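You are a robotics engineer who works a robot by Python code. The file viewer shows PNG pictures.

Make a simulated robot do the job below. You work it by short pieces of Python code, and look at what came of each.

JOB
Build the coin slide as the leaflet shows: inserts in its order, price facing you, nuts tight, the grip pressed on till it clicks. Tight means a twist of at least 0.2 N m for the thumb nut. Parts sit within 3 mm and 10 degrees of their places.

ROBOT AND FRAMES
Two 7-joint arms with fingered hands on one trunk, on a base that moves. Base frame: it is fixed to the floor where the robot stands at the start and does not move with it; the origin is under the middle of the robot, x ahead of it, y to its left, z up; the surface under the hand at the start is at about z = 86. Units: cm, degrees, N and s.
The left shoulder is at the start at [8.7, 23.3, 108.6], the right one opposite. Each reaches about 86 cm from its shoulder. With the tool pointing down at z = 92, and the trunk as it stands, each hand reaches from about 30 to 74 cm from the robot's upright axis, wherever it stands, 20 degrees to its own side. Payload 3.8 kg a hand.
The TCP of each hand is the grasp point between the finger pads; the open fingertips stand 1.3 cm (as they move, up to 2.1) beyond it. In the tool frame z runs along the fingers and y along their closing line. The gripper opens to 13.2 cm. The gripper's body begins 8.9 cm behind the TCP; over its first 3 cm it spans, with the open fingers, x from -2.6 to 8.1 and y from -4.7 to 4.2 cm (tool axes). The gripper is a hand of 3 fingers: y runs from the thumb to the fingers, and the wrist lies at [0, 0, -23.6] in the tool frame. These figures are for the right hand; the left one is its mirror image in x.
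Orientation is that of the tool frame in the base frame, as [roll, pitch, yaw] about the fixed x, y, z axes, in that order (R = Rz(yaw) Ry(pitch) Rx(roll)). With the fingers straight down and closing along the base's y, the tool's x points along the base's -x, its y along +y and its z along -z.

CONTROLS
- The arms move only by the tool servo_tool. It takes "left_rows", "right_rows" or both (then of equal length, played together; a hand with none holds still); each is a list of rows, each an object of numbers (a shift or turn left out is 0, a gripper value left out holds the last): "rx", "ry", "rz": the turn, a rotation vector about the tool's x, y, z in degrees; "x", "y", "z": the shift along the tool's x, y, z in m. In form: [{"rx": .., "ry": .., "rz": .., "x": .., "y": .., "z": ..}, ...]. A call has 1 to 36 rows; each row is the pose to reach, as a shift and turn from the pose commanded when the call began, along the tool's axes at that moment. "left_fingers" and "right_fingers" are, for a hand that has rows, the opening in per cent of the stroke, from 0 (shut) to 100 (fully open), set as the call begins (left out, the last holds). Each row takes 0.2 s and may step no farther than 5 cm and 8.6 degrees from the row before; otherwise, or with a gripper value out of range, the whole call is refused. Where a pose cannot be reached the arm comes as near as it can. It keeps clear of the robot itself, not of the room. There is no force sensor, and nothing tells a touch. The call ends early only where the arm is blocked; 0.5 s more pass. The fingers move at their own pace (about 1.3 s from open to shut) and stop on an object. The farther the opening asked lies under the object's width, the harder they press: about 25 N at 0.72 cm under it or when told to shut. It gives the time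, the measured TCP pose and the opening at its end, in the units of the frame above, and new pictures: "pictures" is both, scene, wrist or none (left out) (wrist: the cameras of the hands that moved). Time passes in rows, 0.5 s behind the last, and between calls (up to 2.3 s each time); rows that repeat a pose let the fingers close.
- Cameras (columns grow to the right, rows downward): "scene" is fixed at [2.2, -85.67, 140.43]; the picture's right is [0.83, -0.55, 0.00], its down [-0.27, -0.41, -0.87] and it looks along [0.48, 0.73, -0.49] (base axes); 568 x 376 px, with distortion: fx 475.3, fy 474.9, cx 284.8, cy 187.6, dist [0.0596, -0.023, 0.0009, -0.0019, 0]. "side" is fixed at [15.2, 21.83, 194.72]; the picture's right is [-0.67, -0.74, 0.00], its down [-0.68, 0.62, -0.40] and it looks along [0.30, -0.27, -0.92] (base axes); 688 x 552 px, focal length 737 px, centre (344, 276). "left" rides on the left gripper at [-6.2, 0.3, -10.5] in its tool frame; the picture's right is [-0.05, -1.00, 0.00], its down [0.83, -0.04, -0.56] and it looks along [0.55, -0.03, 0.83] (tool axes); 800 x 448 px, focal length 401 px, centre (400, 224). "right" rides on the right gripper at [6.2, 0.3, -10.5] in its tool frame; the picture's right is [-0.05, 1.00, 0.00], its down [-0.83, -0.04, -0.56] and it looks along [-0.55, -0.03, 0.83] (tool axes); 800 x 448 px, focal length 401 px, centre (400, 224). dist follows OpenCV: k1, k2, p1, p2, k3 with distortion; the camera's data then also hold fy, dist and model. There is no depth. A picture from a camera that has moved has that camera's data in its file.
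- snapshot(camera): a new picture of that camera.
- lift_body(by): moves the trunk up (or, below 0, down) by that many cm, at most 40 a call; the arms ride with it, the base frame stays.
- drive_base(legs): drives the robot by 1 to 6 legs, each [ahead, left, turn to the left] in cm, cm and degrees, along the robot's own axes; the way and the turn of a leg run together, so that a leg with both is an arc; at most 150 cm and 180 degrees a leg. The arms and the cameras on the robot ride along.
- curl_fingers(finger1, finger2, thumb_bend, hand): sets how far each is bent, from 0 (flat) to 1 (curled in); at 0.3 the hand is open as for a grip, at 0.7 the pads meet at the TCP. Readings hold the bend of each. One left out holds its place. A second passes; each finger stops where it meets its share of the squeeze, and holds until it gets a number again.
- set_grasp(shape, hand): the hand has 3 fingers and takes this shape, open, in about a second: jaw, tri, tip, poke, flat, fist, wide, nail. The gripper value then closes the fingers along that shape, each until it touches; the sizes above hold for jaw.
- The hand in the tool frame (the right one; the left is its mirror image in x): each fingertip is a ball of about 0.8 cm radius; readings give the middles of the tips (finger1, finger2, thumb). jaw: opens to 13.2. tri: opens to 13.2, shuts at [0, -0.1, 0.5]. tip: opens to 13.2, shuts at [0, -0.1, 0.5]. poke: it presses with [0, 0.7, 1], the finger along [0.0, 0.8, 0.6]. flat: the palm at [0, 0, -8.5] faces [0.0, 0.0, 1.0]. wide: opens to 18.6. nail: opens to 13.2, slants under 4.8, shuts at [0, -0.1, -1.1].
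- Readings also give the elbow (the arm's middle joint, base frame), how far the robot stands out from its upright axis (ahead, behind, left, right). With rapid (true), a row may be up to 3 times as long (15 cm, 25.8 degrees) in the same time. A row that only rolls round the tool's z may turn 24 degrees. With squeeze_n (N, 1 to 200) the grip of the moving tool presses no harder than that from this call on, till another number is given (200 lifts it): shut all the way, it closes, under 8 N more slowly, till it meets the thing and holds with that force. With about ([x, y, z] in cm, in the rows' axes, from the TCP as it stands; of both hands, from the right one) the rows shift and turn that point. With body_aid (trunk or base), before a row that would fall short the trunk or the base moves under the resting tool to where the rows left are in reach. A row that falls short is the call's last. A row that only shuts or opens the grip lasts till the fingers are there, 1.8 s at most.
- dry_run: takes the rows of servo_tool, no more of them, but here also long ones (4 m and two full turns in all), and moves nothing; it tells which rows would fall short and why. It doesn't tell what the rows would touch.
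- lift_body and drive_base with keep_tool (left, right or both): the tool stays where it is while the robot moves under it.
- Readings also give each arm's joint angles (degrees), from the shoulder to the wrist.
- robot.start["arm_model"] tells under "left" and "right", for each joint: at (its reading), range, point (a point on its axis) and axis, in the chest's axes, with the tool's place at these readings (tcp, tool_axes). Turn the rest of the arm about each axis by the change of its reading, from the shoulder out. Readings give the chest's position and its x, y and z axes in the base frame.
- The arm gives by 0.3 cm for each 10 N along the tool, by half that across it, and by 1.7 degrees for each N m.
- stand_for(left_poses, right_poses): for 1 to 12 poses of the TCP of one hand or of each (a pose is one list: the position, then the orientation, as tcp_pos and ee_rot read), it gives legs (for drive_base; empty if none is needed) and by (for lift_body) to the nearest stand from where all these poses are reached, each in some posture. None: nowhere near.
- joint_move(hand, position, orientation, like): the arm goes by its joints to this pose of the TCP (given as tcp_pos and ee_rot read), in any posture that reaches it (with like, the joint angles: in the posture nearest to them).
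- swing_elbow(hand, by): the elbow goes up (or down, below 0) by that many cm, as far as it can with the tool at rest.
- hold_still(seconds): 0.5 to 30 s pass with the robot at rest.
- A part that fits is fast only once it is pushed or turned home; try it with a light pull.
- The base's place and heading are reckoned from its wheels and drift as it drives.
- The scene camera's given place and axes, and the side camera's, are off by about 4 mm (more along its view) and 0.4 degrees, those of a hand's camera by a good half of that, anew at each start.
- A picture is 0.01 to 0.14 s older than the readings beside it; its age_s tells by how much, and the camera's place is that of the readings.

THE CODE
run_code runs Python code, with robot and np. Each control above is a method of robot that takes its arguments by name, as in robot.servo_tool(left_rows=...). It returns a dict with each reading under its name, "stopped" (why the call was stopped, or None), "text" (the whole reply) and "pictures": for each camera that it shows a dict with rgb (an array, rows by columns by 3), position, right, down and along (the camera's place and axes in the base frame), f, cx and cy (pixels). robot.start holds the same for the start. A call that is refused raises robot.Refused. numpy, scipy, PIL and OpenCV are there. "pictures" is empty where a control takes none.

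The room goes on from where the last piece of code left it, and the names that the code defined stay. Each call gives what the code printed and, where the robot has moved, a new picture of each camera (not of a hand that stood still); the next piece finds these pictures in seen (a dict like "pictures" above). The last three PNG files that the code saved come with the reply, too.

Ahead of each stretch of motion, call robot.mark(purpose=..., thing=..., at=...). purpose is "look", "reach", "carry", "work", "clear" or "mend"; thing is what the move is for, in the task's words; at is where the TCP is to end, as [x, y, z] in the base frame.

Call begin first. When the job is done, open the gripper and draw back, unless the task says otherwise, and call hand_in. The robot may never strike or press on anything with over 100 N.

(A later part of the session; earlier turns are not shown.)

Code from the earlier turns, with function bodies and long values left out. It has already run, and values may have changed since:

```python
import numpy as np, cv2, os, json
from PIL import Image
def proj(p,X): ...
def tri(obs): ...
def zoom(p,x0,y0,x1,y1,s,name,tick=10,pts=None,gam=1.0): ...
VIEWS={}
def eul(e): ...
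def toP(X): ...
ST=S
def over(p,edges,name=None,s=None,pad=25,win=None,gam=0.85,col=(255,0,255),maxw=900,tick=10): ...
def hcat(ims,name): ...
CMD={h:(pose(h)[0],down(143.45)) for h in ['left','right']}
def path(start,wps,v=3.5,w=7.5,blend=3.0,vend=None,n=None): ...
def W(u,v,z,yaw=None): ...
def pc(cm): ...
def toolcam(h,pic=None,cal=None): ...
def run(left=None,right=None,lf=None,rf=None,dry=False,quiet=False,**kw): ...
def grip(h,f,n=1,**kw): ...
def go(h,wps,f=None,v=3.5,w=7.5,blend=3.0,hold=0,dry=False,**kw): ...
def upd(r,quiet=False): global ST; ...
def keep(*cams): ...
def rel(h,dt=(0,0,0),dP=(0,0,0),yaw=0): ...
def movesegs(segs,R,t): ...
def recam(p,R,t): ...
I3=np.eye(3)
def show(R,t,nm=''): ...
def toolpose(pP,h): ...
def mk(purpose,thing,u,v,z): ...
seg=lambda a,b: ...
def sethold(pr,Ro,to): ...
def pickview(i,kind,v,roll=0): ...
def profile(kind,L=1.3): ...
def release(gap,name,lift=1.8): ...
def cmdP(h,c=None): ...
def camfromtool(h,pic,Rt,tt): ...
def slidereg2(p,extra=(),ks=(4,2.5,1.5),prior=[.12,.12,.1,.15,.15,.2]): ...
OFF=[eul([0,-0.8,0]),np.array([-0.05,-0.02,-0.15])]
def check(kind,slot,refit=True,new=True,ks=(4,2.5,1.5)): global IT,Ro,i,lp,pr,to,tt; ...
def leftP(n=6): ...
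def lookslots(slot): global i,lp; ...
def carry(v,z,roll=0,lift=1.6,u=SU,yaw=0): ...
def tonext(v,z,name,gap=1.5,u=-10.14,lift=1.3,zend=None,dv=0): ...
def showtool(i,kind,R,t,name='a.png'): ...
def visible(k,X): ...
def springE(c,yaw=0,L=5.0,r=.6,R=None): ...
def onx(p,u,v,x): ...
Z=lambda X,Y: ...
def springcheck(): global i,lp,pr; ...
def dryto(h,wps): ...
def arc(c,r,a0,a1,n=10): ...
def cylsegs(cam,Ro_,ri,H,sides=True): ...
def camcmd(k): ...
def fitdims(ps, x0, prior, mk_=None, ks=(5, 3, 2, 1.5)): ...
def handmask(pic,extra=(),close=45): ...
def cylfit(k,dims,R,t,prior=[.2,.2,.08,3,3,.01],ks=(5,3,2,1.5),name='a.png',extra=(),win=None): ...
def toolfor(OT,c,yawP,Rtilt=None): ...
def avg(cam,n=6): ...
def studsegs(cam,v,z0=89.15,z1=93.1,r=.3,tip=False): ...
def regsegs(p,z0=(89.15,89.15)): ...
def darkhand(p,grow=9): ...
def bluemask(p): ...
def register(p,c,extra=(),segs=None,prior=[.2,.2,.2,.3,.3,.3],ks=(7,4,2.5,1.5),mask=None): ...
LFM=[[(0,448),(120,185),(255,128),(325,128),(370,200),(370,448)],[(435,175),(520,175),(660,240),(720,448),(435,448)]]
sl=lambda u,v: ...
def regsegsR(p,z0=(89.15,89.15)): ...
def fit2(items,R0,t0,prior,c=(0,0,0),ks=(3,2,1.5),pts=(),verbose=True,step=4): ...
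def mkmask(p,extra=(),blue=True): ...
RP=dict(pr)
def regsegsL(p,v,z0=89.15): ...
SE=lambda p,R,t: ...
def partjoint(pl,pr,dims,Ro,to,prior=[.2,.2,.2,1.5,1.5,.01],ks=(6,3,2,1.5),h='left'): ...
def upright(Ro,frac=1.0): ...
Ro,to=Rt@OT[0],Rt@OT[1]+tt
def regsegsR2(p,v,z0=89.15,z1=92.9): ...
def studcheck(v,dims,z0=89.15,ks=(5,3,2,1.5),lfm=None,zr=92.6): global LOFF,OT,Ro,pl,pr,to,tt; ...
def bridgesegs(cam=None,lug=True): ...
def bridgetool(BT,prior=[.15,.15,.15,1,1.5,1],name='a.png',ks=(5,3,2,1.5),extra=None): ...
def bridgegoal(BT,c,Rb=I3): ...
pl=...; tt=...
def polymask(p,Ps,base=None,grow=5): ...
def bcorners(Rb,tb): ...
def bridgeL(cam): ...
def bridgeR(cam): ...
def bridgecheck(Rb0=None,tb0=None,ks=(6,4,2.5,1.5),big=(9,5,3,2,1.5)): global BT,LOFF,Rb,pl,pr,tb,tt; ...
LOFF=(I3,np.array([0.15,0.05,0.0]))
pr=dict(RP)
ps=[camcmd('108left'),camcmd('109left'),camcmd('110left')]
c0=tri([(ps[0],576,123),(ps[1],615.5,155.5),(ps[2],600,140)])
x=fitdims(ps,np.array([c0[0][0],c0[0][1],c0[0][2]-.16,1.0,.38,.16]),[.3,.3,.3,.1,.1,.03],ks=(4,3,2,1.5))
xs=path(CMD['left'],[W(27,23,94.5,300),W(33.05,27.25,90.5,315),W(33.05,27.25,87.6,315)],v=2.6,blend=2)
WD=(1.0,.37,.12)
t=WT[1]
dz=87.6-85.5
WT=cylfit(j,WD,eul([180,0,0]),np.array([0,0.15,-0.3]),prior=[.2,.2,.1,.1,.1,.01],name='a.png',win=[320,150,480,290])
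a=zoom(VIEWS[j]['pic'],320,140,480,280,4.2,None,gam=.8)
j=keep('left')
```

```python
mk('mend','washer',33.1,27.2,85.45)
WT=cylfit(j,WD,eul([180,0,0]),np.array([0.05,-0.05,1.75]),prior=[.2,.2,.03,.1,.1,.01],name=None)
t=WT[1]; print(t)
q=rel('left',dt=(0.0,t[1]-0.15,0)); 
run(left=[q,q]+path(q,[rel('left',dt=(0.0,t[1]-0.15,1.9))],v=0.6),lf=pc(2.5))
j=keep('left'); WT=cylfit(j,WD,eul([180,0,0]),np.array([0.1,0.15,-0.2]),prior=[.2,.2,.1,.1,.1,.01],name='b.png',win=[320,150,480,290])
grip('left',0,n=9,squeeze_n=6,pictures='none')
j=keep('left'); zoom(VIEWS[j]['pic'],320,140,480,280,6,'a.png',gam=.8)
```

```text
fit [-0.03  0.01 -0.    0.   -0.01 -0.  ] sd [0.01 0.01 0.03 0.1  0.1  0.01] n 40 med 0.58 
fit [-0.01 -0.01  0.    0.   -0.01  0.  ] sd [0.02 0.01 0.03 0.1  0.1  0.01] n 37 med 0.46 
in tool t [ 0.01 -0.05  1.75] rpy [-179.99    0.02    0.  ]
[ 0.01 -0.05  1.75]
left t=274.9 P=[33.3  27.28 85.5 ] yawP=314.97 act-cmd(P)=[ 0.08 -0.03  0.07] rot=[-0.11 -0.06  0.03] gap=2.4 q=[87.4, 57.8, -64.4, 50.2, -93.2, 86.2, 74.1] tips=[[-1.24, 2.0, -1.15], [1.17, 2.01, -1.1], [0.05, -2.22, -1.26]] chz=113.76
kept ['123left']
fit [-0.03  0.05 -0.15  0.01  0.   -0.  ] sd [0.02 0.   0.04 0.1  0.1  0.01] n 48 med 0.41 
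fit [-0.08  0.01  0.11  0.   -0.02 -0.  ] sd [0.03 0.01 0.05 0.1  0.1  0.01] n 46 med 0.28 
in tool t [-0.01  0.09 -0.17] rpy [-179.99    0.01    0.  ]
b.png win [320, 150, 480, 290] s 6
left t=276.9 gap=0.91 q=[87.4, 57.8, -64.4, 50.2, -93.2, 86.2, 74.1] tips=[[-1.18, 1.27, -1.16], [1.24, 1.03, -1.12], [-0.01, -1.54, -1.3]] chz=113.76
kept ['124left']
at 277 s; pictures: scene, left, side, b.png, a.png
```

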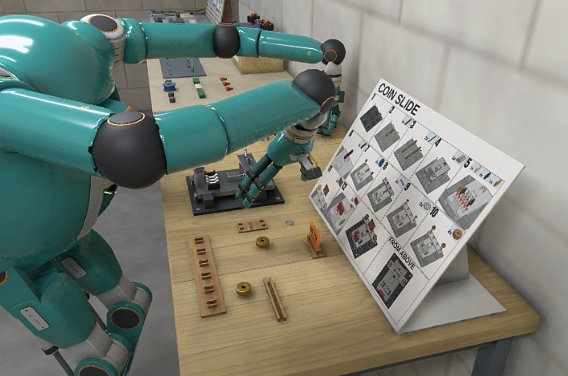

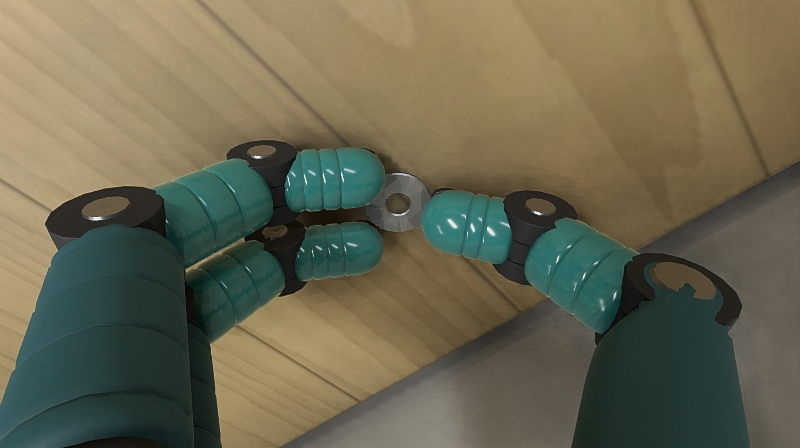

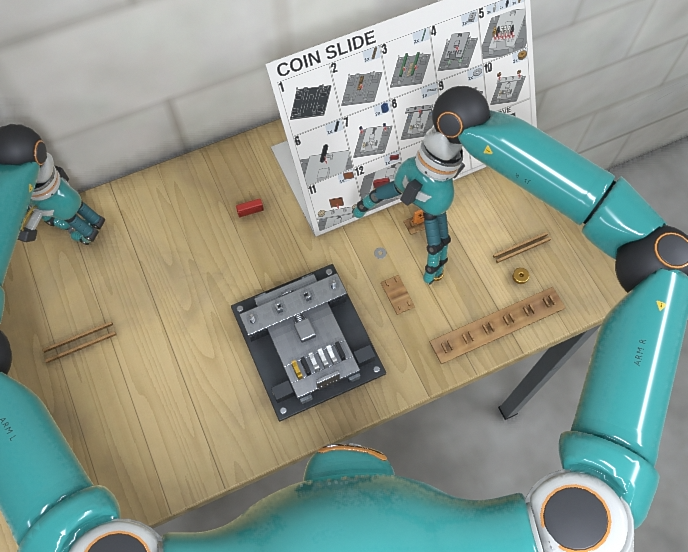

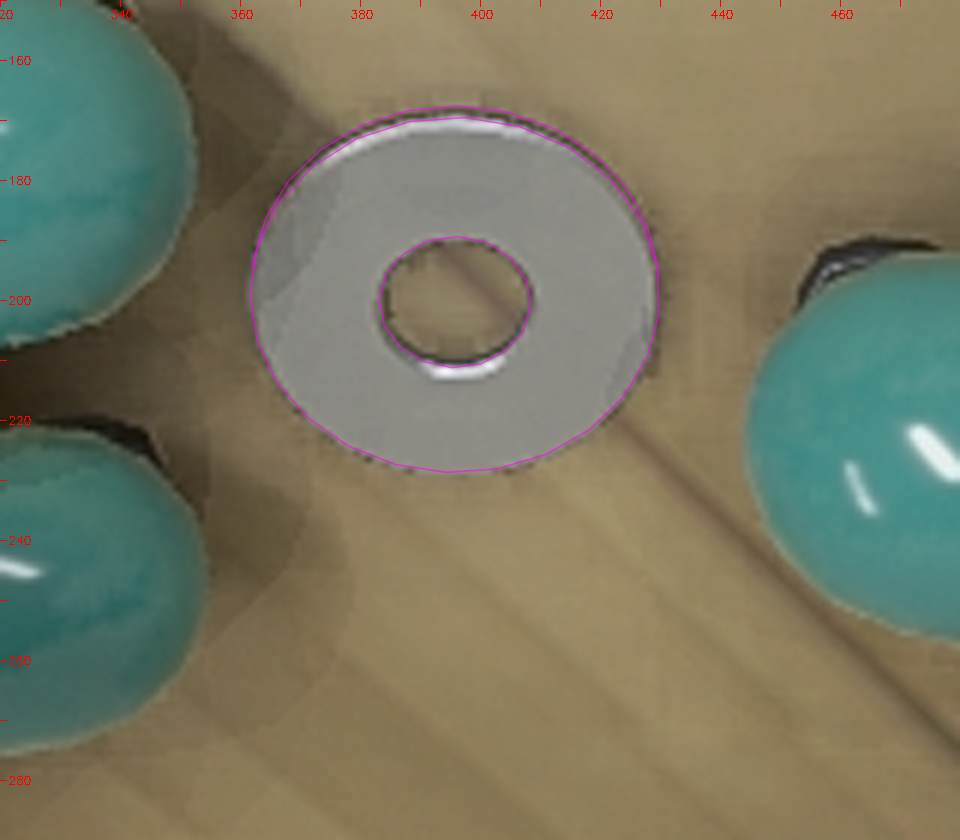

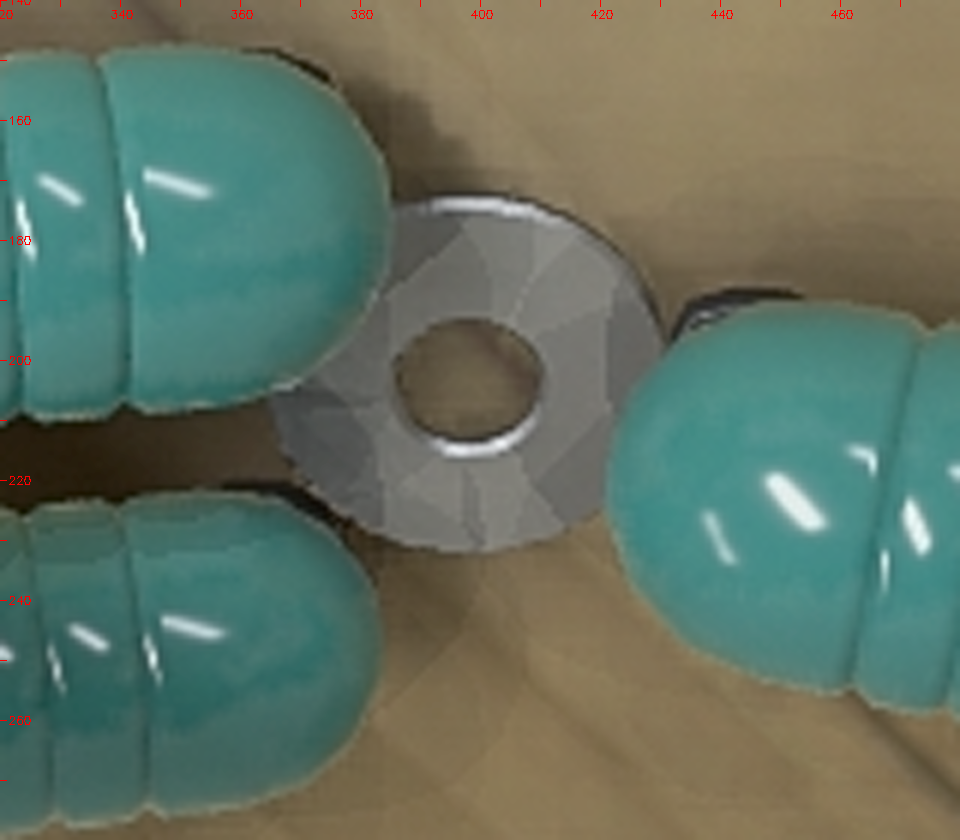

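```python
import inspect
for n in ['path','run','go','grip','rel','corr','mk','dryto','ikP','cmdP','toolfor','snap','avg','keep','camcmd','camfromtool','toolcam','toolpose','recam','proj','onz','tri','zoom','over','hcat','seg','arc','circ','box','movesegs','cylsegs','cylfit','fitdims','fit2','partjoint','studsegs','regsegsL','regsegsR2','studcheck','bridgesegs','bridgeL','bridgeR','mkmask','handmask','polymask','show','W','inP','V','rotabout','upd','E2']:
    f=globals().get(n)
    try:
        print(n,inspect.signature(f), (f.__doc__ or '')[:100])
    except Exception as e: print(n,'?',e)
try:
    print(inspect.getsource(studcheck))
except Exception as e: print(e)
print(cmdP('left'),cmdP('right'))
print(WD,LOFF,OFF)
print({k:v for k,v in ST.items() if k not in ('pictures','text')})
```

```text
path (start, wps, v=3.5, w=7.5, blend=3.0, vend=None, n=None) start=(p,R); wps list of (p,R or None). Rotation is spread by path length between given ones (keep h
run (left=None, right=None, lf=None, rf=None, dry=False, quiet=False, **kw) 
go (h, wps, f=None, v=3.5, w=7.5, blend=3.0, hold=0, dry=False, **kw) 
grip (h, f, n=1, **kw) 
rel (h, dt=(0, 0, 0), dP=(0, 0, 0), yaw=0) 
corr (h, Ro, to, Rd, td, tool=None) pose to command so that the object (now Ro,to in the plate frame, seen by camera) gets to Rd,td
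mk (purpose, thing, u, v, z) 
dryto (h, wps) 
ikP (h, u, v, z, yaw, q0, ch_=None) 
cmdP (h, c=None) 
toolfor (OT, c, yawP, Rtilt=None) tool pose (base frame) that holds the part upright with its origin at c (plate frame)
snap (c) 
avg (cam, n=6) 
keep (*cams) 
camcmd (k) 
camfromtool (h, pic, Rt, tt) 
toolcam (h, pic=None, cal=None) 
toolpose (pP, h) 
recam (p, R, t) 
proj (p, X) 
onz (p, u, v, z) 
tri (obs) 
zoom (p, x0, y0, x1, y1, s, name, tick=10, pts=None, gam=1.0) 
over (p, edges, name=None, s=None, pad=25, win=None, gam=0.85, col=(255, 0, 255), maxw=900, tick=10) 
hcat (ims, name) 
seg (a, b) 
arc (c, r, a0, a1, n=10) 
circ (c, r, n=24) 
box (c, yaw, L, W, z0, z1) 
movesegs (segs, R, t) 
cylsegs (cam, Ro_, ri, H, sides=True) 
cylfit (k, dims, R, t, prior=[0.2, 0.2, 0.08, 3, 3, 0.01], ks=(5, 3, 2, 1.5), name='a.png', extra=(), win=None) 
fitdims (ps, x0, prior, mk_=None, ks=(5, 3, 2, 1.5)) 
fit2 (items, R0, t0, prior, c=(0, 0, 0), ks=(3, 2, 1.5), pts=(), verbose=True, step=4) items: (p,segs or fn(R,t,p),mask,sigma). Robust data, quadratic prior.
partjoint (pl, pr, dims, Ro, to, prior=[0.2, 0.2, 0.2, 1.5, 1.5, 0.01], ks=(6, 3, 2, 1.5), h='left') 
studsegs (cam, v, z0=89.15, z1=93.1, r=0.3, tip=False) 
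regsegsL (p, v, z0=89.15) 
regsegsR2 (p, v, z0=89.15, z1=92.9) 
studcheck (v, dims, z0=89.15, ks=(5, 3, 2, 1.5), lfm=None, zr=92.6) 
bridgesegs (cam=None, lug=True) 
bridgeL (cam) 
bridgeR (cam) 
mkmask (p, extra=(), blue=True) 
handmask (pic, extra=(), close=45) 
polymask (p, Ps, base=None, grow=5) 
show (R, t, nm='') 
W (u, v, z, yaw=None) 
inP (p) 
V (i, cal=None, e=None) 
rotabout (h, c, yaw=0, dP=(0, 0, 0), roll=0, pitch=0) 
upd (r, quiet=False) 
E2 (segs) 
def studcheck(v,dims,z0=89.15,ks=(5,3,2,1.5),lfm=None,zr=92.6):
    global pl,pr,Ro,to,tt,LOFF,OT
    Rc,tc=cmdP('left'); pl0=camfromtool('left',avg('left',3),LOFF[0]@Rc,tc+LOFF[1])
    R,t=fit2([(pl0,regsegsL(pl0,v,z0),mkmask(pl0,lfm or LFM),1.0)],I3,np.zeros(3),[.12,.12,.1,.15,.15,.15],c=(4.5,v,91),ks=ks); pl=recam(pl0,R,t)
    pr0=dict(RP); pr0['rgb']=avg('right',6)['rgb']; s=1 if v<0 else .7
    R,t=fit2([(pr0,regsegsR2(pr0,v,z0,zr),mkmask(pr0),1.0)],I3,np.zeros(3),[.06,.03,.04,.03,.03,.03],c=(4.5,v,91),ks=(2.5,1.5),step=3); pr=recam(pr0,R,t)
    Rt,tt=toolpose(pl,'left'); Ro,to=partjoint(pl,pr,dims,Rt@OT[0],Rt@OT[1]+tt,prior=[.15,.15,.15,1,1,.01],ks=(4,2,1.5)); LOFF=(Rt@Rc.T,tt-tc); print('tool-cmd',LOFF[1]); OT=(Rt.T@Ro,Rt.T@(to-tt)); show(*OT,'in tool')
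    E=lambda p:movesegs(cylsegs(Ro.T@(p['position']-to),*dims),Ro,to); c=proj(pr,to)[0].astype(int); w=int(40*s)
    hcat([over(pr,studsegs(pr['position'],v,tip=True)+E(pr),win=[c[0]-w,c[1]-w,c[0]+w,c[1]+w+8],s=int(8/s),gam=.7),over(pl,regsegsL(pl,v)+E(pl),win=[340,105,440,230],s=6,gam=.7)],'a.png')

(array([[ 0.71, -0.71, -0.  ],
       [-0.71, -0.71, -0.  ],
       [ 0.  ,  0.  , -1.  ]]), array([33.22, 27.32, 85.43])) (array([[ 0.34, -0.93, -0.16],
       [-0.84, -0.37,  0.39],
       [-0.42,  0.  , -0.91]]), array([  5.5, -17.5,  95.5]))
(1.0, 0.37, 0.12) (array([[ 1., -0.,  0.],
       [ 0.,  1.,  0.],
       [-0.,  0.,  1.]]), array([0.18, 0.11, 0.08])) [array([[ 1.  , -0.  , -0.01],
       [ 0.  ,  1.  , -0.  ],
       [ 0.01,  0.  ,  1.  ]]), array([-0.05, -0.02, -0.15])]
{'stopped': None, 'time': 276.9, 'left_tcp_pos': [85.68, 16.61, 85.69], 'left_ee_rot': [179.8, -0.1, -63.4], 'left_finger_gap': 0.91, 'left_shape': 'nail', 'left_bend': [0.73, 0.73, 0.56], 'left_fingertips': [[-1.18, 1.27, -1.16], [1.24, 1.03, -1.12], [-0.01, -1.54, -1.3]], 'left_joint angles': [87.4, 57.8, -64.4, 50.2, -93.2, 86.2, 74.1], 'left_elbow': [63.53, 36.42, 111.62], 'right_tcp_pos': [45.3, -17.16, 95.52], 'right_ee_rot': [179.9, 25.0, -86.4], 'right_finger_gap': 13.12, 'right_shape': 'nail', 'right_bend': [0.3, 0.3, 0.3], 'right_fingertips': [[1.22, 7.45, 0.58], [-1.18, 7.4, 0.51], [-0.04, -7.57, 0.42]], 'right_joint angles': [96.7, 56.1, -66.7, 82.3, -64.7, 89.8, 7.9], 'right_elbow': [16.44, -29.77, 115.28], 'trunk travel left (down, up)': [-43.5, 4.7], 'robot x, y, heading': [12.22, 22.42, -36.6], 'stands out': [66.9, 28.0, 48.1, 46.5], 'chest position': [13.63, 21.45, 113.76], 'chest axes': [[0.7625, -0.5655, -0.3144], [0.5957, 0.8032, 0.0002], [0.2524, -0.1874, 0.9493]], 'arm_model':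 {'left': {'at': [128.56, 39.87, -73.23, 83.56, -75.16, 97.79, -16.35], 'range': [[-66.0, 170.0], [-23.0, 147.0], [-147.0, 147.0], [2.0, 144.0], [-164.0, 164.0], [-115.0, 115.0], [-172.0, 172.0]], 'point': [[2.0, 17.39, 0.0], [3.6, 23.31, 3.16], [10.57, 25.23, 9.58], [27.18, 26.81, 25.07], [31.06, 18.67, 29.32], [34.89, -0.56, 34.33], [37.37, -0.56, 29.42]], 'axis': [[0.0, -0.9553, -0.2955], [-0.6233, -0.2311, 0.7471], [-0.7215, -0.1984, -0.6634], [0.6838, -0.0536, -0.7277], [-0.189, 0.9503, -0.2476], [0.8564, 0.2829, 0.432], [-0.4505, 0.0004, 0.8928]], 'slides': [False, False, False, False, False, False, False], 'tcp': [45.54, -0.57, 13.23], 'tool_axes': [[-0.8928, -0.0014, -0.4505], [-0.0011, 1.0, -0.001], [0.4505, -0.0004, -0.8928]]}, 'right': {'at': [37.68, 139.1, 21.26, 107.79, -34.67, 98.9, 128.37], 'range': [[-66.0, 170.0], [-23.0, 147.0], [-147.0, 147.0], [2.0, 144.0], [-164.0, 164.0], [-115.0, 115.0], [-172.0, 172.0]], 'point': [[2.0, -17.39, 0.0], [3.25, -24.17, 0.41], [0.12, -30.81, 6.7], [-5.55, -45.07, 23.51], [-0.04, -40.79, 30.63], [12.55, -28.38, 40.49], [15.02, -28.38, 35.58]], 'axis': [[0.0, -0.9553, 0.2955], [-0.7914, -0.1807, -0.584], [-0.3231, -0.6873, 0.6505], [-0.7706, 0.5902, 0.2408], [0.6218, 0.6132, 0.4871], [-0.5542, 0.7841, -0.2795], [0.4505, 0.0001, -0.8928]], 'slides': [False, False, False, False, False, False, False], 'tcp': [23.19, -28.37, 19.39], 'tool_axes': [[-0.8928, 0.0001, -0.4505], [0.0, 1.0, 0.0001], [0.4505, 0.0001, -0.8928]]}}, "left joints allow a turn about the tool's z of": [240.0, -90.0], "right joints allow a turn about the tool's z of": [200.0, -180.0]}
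at 277 s; pictures: none, as the robot has not moved
```

```python
mk('carry','washer',4.5,6.6,94)
go('left',[rel('left',dP=(0,0,4.0))],v=0.7)
k=keep('left'); print(ST['left_fingertips'],ST['left_finger_gap'])
p=toolcam('left',avg('left',3))
zoom(p,300,110,500,260,5,'a.png',gam=.8)
```

```text
left t=278.8 P=[33.39 27.49 89.54] yawP=315.05 act-cmd(P)=[0.17 0.17 0.11] rot=[-0.05 -0.05 -0.05] gap=0.85 q=[90.6, 59.5, -63.9, 51.3, -92.6, 90.1, 74.5] tips=[[-1.21, 1.19, -0.97], [1.26, 1.06, -1.0], [-0.01, -1.6, -1.2]] chz=113.76
kept ['125left']
[[-1.21, 1.19, -0.97], [1.26, 1.06, -1.0], [-0.01, -1.6, -1.2]] 0.85
at 279 s; pictures: scene, left, side, a.png
```

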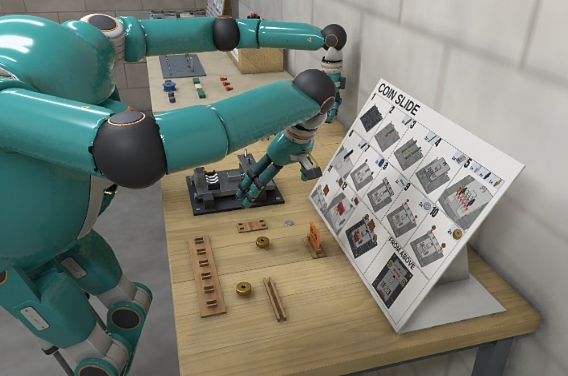

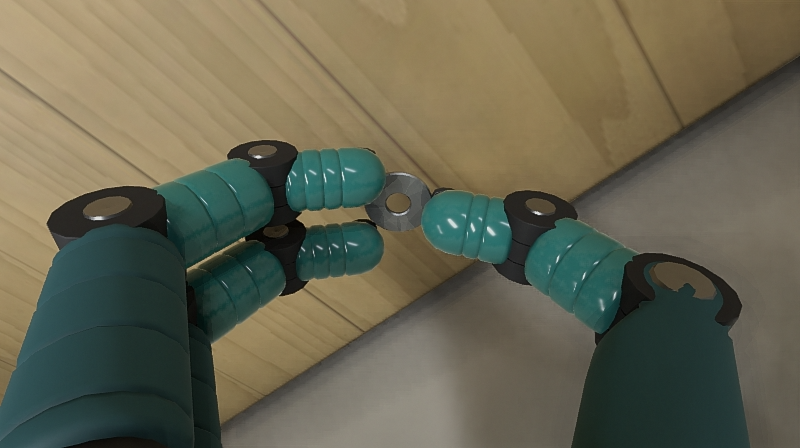

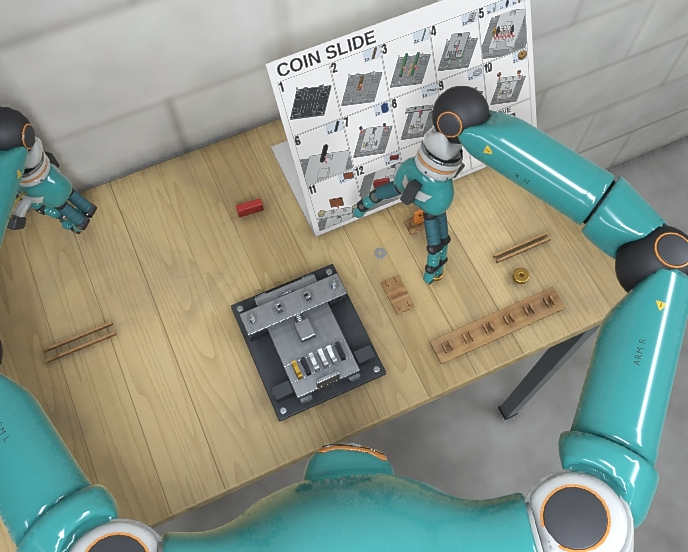

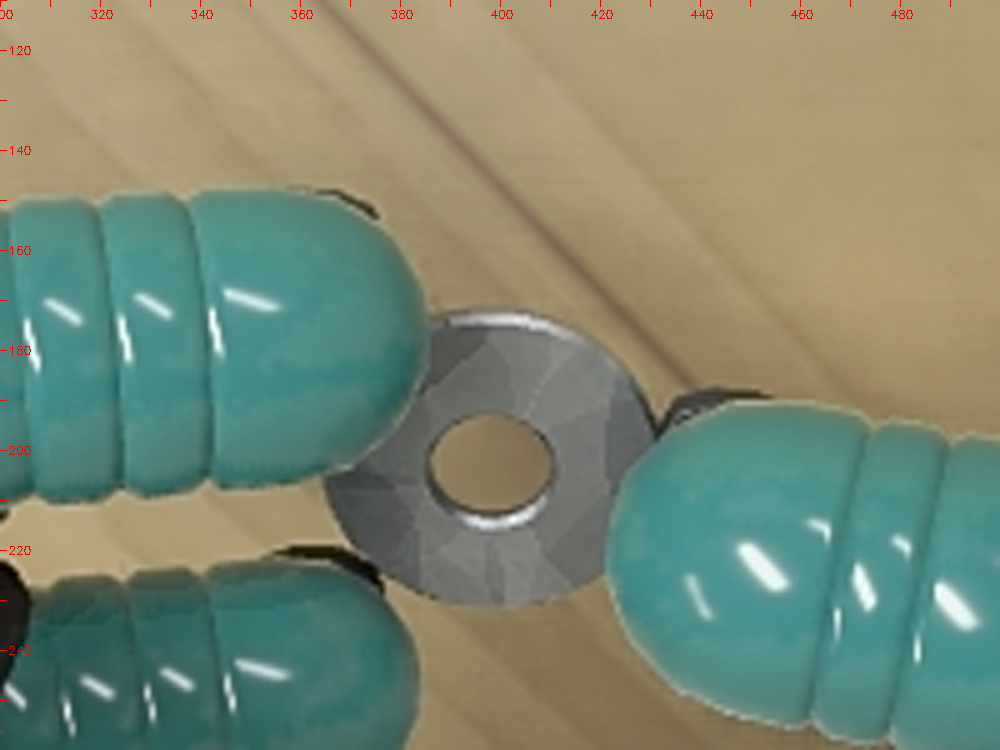

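```python
print(WT)
R,t=cylfit('125left',WD,WT[0],WT[1],prior=[.2,.2,.25,5,5,.01],win=[350,150,450,250])
show(R,t)
```

```text
(array([[ 1.,  0., -0.],
       [ 0., -1.,  0.],
       [-0., -0., -1.]]), array([-0.01,  0.09, -0.17]))
fit [ 0.14  0.09 -0.06 -0.41  0.48  0.  ] sd [0.06 0.01 0.1  1.72 1.51 0.01] n 34 med 0.45 
fit [-0.02 -0.    0.03 -2.59 -2.71  0.  ] sd [0.06 0.01 0.1  2.65 1.7  0.01] n 33 med 0.40 
in tool t [ 0.11  0.01 -0.13] rpy [177.02   2.25  -0.08]
a.png win [350, 150, 450, 250] s 6
 t [ 0.11  0.01 -0.13] rpy [177.02   2.25  -0.08]
at 279 s; pictures: a.png
```

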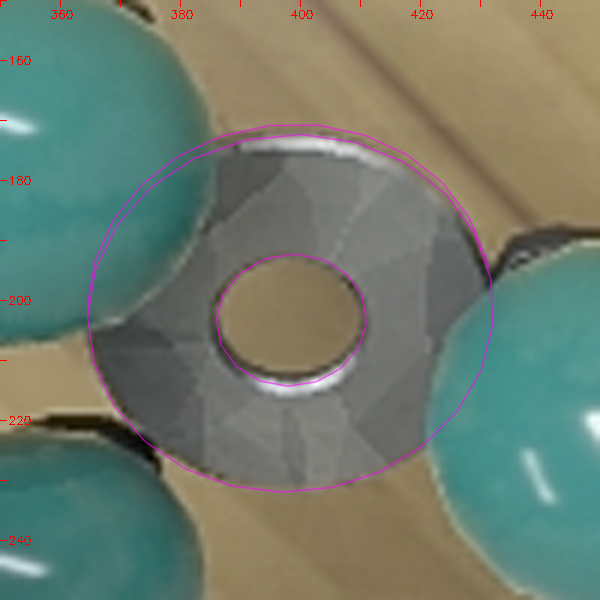

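```python
OT=(eul([178.5,1,0]),np.array([0.11,0.01,-0.13]))
Rf=eul([180,0,0])
tgt=toolfor((Rf,OT[1]),(4.5-0.15,6.6-0.1,93.85),270)
print(toP(tgt[0]))
wps=[W(24,20.5,94.5,300),(tgt[0]+np.array([0,0,1.6]),tgt[1]),tgt]
dryto('left',wps)
go('left',wps,v=3.0,blend=3.0,hold=1)
k=keep('left','right'); print(ST['left_fingertips'])
```

```text
[ 4.36  6.61 93.72]
every row is in reach
left t=282.2 P=[ 4.35  6.87 93.69] yawP=269.91 act-cmd(P)=[-0.01  0.26 -0.03] rot=[-0.13  0.13  0.09] gap=0.84 q=[95.6, 55.2, -63.9, 116.5, -87.7, 94.5, 100.2] tips=[[-1.21, 1.12, -0.94], [1.26, 1.06, -1.0], [0.0, -1.53, -1.22]] chz=113.91
kept ['126left', '126right']
[[-1.21, 1.12, -0.94], [1.26, 1.06, -1.0], [0.0, -1.53, -1.22]]
at 282 s; pictures: scene, left, side
```

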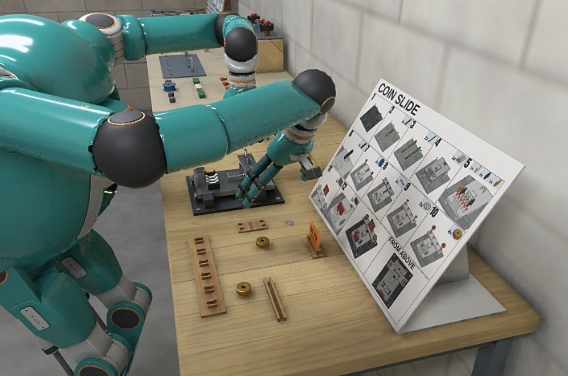

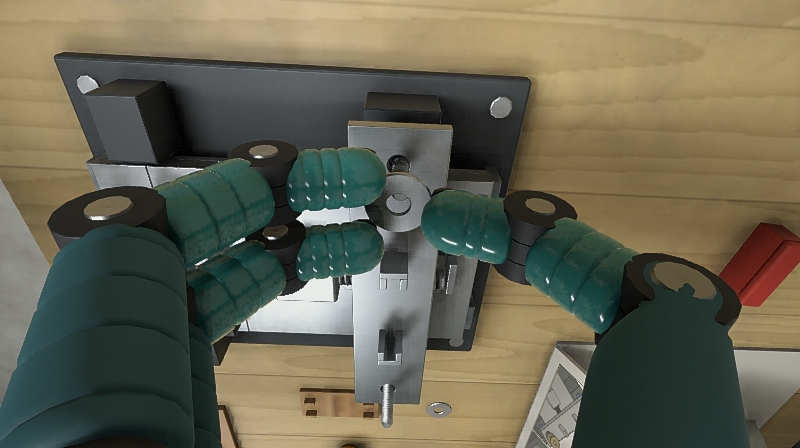

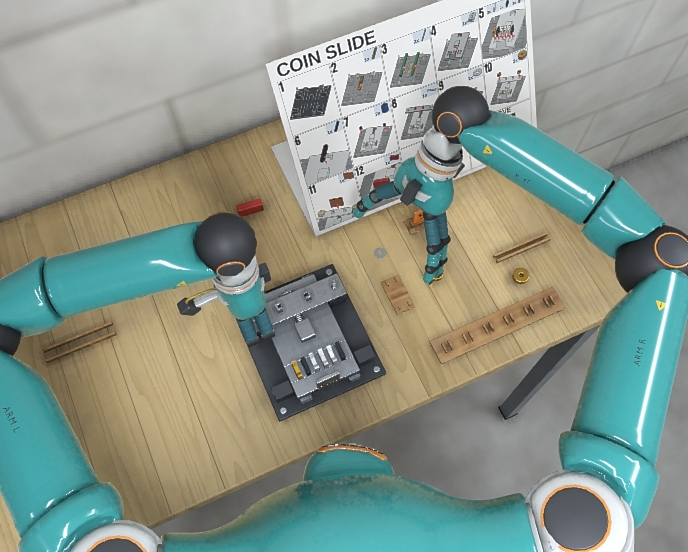

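```python
ZBR=91.12
def regL(p,v):
    s=np.sign(v); z=ZBR
    S=[seg((2.74,s*7.95,z),(6.26,s*7.95,z))]*2+[seg((2.74,s*7.95,z),(2.74,-s*7.95,z)),seg((6.26,s*7.95,z),(6.26,-s*7.95,z)),seg((2.74,-s*7.95,z),(6.26,-s*7.95,z))]
    S+=[seg((6,s*7.97,89.05),(3,s*7.97,89.05))]+[seg((6.5,s*8.6,86.82),(9.3,s*8.6,86.82)),seg((-5,s*8.6,86.82),(2.5,s*8.6,86.82))]
    return S+studsegs(p['position'],v,91.3,92.0)*3+studsegs(p['position'],-v,91.3,93.0)
Rc,tc=cmdP('left'); pl0=camfromtool('left',avg('left',3),LOFF[0]@Rc,tc+np.array([0.05,0.2,0]))
over(pl0,regL(pl0,6.6),'a.png',win=[300,70,500,440],s=2.5,gam=.7)
pr0=dict(RP); pr0['rgb']=avg('right',6)['rgb']
Image.fromarray(pr0['rgb']).save('c.png')
c=proj(pr0,(4.5,6.6,93))[0].astype(int)
over(pr0,studsegs(pr0['position'],6.6,91.2,tip=True)+studsegs(pr0['position'],-6.6,91.2,tip=True)+movesegs(bridgesegs(),I3,np.array([4.5,0,ZBR])),'b.png',win=[c[0]-60,c[1]-40,c[0]+60,c[1]+130],s=6,gam=.7)
```

```text
a.png win [300, 70, 500, 440] s 2.5
b.png win [np.int64(256), np.int64(303), np.int64(376), np.int64(473)] s 6
at 282 s; pictures: a.png, c.png, b.png
```

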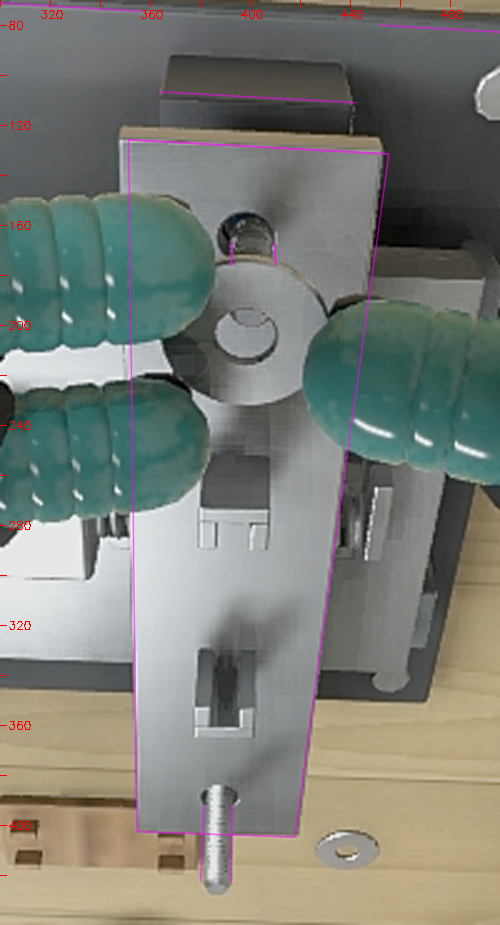

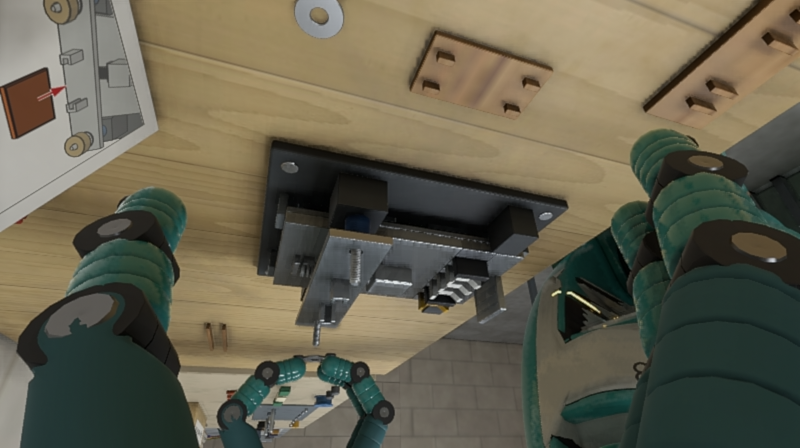

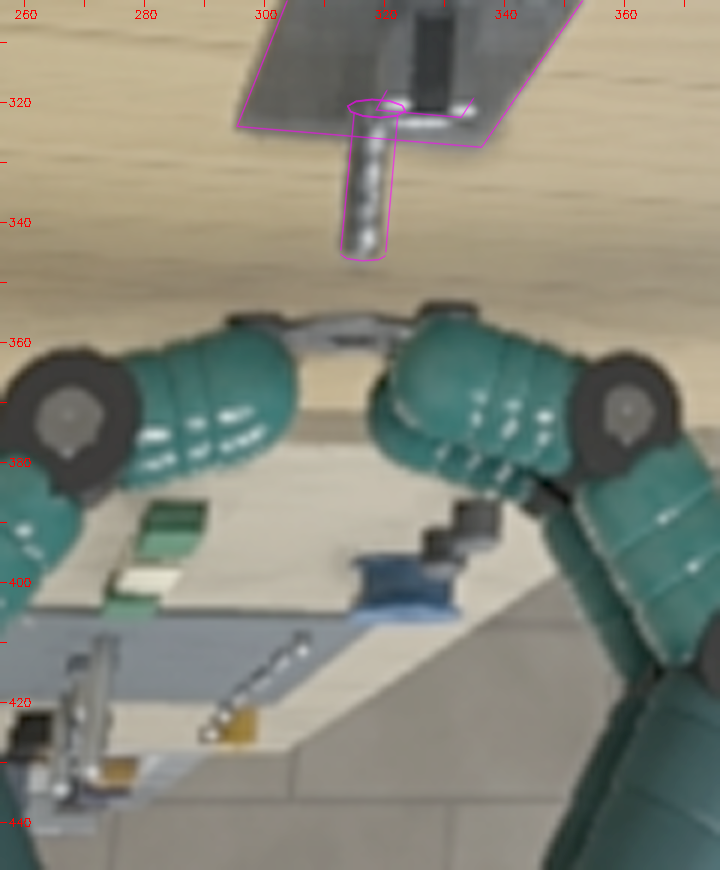

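```python
BOFF=np.array([-0.07,0,0])
def regL(p,v,zs=92.0):
    s=np.sign(v); z=ZBR; a,b=2.74+BOFF[0],6.26+BOFF[0]
    S=[seg((a,s*7.95,z),(b,s*7.95,z))]*2+[seg((a,s*7.95,z),(a,-s*7.95,z)),seg((b,s*7.95,z),(b,-s*7.95,z)),seg((a,-s*7.95,z),(b,-s*7.95,z))]
    S+=[seg((6,s*7.97,89.05),(3,s*7.97,89.05))]+[seg((6.5,s*8.6,86.82),(9.3,s*8.6,86.82)),seg((-5,s*8.6,86.82),(2.5,s*8.6,86.82))]
    return S+studsegs(p['position'],v,91.3,zs)*3+studsegs(p['position'],-v,91.3,93.0)
def wcheck(v,dims,zs=91.9,prior=[.15,.15,.15,2,2,.01]):
    global pl,pr,Ro,to,tt,LOFF,OT
    Rc,tc=cmdP('left'); pl0=camfromtool('left',avg('left',4),LOFF[0]@Rc,tc+LOFF[1])
    R,t=fit2([(pl0,regL(pl0,v,zs),mkmask(pl0,LFM),1.0)],I3,np.zeros(3),[.12,.12,.1,.15,.15,.15],c=(4.5,v,91),ks=(5,3,2,1.5),step=3); pl=recam(pl0,R,t)
    pr=dict(RP); pr['rgb']=avg('right',8)['rgb']
    Rt,tt=toolpose(pl,'left'); Ro,to=partjoint(pl,pr,dims,Rt@OT[0],Rt@OT[1]+tt,prior=prior,ks=(3,2,1.5)); LOFF=(Rt@Rc.T,tt-tc); print('tool-cmd',LOFF[1]); OT=(Rt.T@Ro,Rt.T@(to-tt)); show(*OT,'in tool')
    E=lambda p:movesegs(cylsegs(Ro.T@(p['position']-to),*dims),Ro,to); c=proj(pr,to)[0].astype(int); w=28
    hcat([over(pr,studsegs(pr['position'],v,91.2,tip=True)+E(pr),win=[c[0]-w,c[1]-w-10,c[0]+w,c[1]+w-5],s=10,gam=.7),over(pl,regL(pl,v)+studsegs(pl['position'],v,91.2,tip=True)+E(pl),win=[340,115,460,245],s=6,gam=.7)],'a.png')
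LOFF=(LOFF[0],np.array([0.02,0.2,0]))
wcheck(6.6,WD)
```

```text
fit2 [-0.05  0.05  0.06  0.13  0.02  0.59] sd [0.01 0.01 0.02 0.07 0.14 0.05] n [196] med 0.32
fit2 [ 0.03 -0.01  0.03  1.29  1.94 -0.  ] sd [0.01 0.01 0.01 1.11 0.7  0.01] n [51, 25] med 0.52
part [ 4.42  6.63 93.83] axis [ 0.42 -0.81]
tool-cmd [ 0.07  0.16 -0.06]
in tool t [ 0.14  0.01 -0.16] rpy [179.79  -0.94   0.03]
at 282 s; pictures: a.png
```

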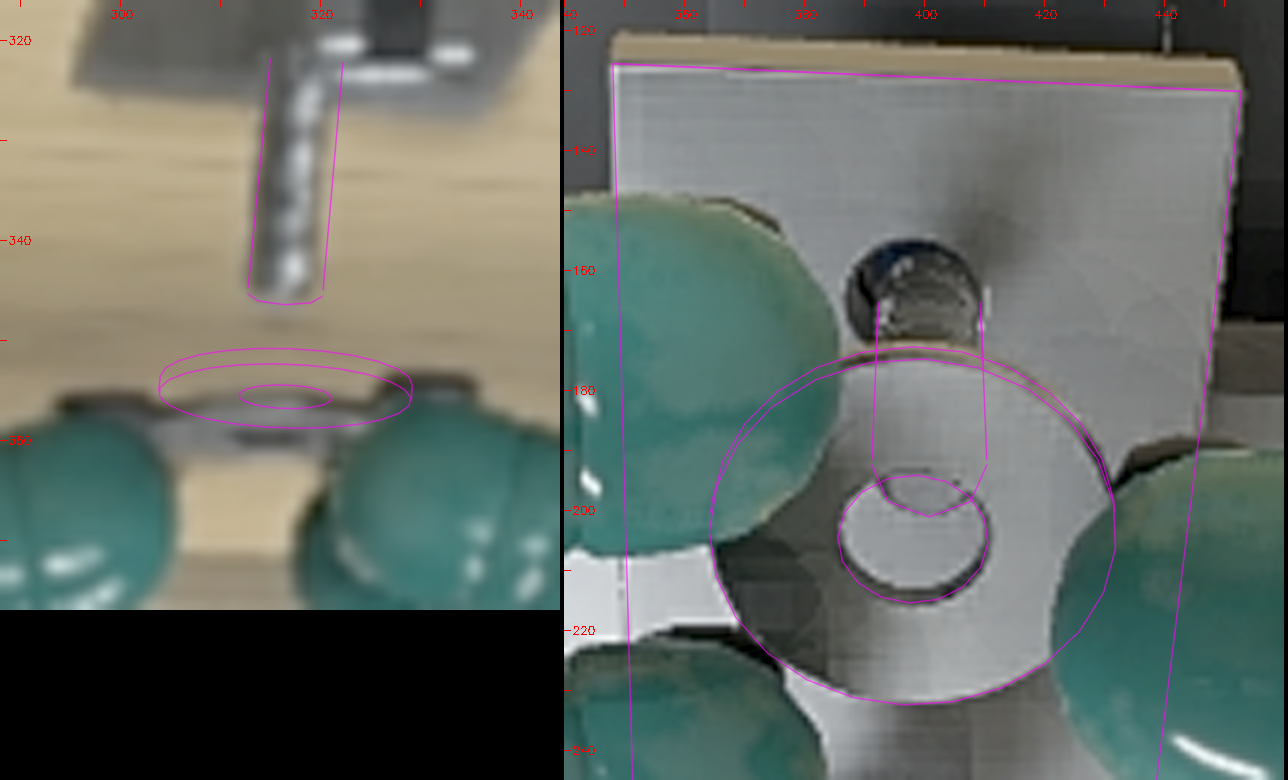

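```python
d=pl['position']-to; d/=np.linalg.norm(d)
print(d, pr['position'])
for rr in (1.0,0.97):
    Ro2,to2=partjoint(pl,pr,(rr,0.37*rr,0.14),Ro,to+d*0.33,prior=[.15,.15,.15,2,2,.01],ks=(2,1.5,1.5))
dims=(rr,0.37*rr,0.14)
E=lambda p:movesegs(cylsegs(Ro2.T@(p['position']-to2),*dims),Ro2,to2); c=proj(pr,to2)[0].astype(int); w=28; v=6.6
hcat([over(pr,studsegs(pr['position'],v,91.2,tip=True)+E(pr),win=[c[0]-w,c[1]-w-10,c[0]+w,c[1]+w-5],s=10,gam=.7),over(pl,regL(pl,v)+studsegs(pl['position'],v,91.2,tip=True)+E(pl),win=[340,115,460,245],s=6,gam=.7)],'a.png')
zoom(pr,285,335,345,375,16,'b.png',gam=.7,tick=5)
```

```text
[-0.02  0.51  0.86] [  9.03 -26.74 101.89]
fit2 [-0.   -0.02 -0.01  0.49  2.39  0.  ] sd [0.01 0.01 0.01 1.17 0.67 0.01] n [50, 24] med 0.39
part [ 4.39  6.81 94.1 ] axis [-0.09 -3.19]
fit2 [-0.   -0.01 -0.02  0.3   0.33  0.  ] sd [0.01 0.01 0.01 1.1  0.66 0.01] n [50, 27] med 0.27
part [ 4.4   6.81 94.09] axis [ 0.12 -1.14]
at 282 s; pictures: a.png, b.png
```

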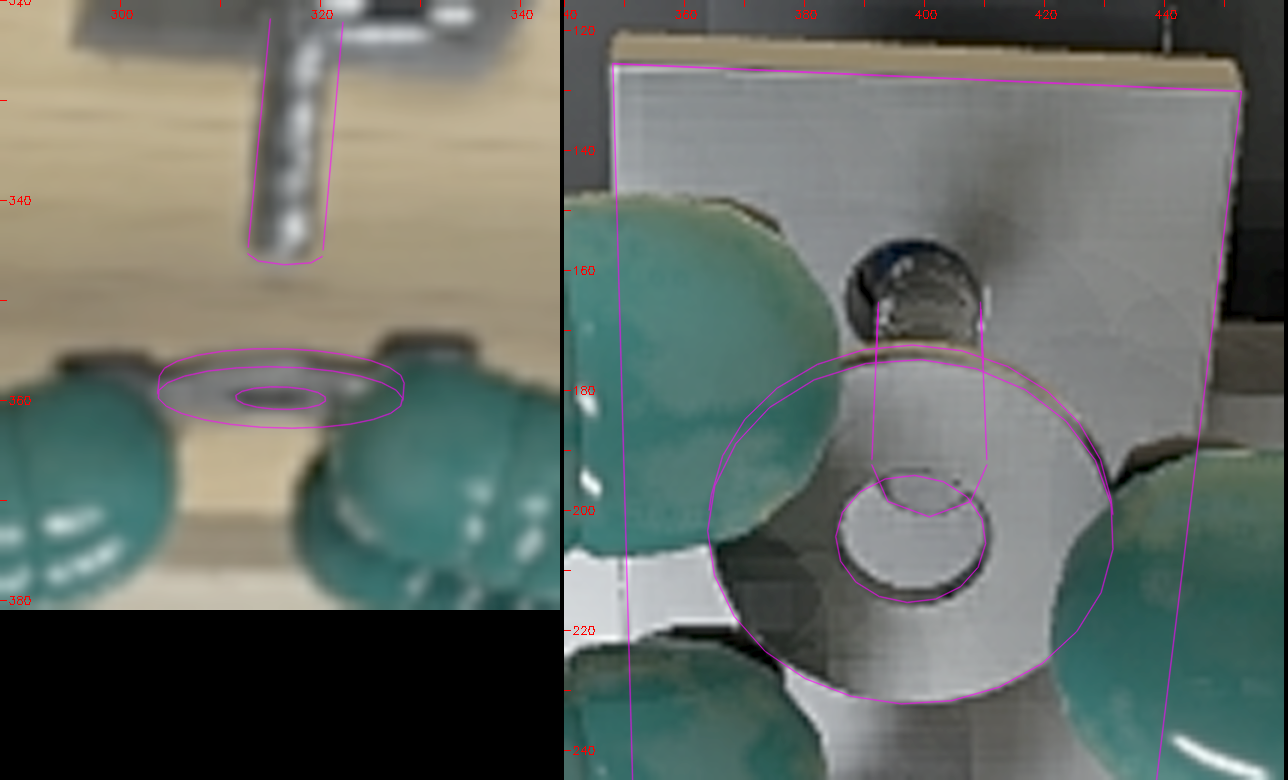

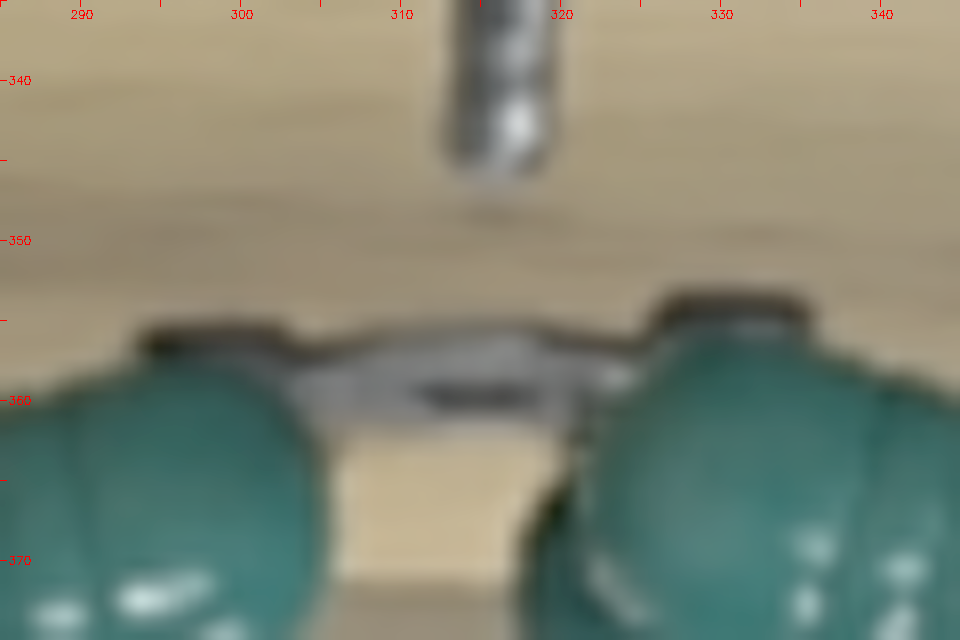

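```python
WD=(0.97,0.36,0.14)
Rt,tt=toolpose(pl,'left'); OT=(Rt.T@Ro2,Rt.T@(to2-tt)); show(*OT)
go('left',[rel('left',dP=np.array([4.5,6.6,93.27])-to2)],v=0.6,hold=1)
wcheck(6.6,WD,zs=91.6)
```

```text
t [-0.04  0.03 -0.43] rpy [-179.91   -1.27    0.03]
left t=283.1 P=[ 4.41  6.68 92.89] yawP=270.03 act-cmd(P)=[-0.05  0.28 -0.01] rot=[-0.23  0.17 -0.03] gap=0.84 q=[94.8, 54.9, -64.4, 116.0, -88.7, 93.8, 99.8] tips=[[-1.21, 1.12, -0.94], [1.26, 1.06, -1.0], [0.0, -1.53, -1.22]] chz=113.91
fit2 [-0.09 -0.   -0.04  0.14  0.04  0.02] sd [0.01 0.01 0.02 0.06 0.14 0.05] n [205] med 0.34
fit2 [ 0.   -0.   -0.02  0.62 -0.32 -0.  ] sd [0.01 0.01 0.01 1.09 0.69 0.01] n [53, 21] med 0.32
part [ 4.59  6.61 93.29] axis [-0.55 -0.67]
tool-cmd [ 0.16  0.17 -0.02]
in tool t [-0.03  0.03 -0.41] rpy [-179.29   -0.95    0.03]
at 283 s; pictures: scene, left, side, a.png
```

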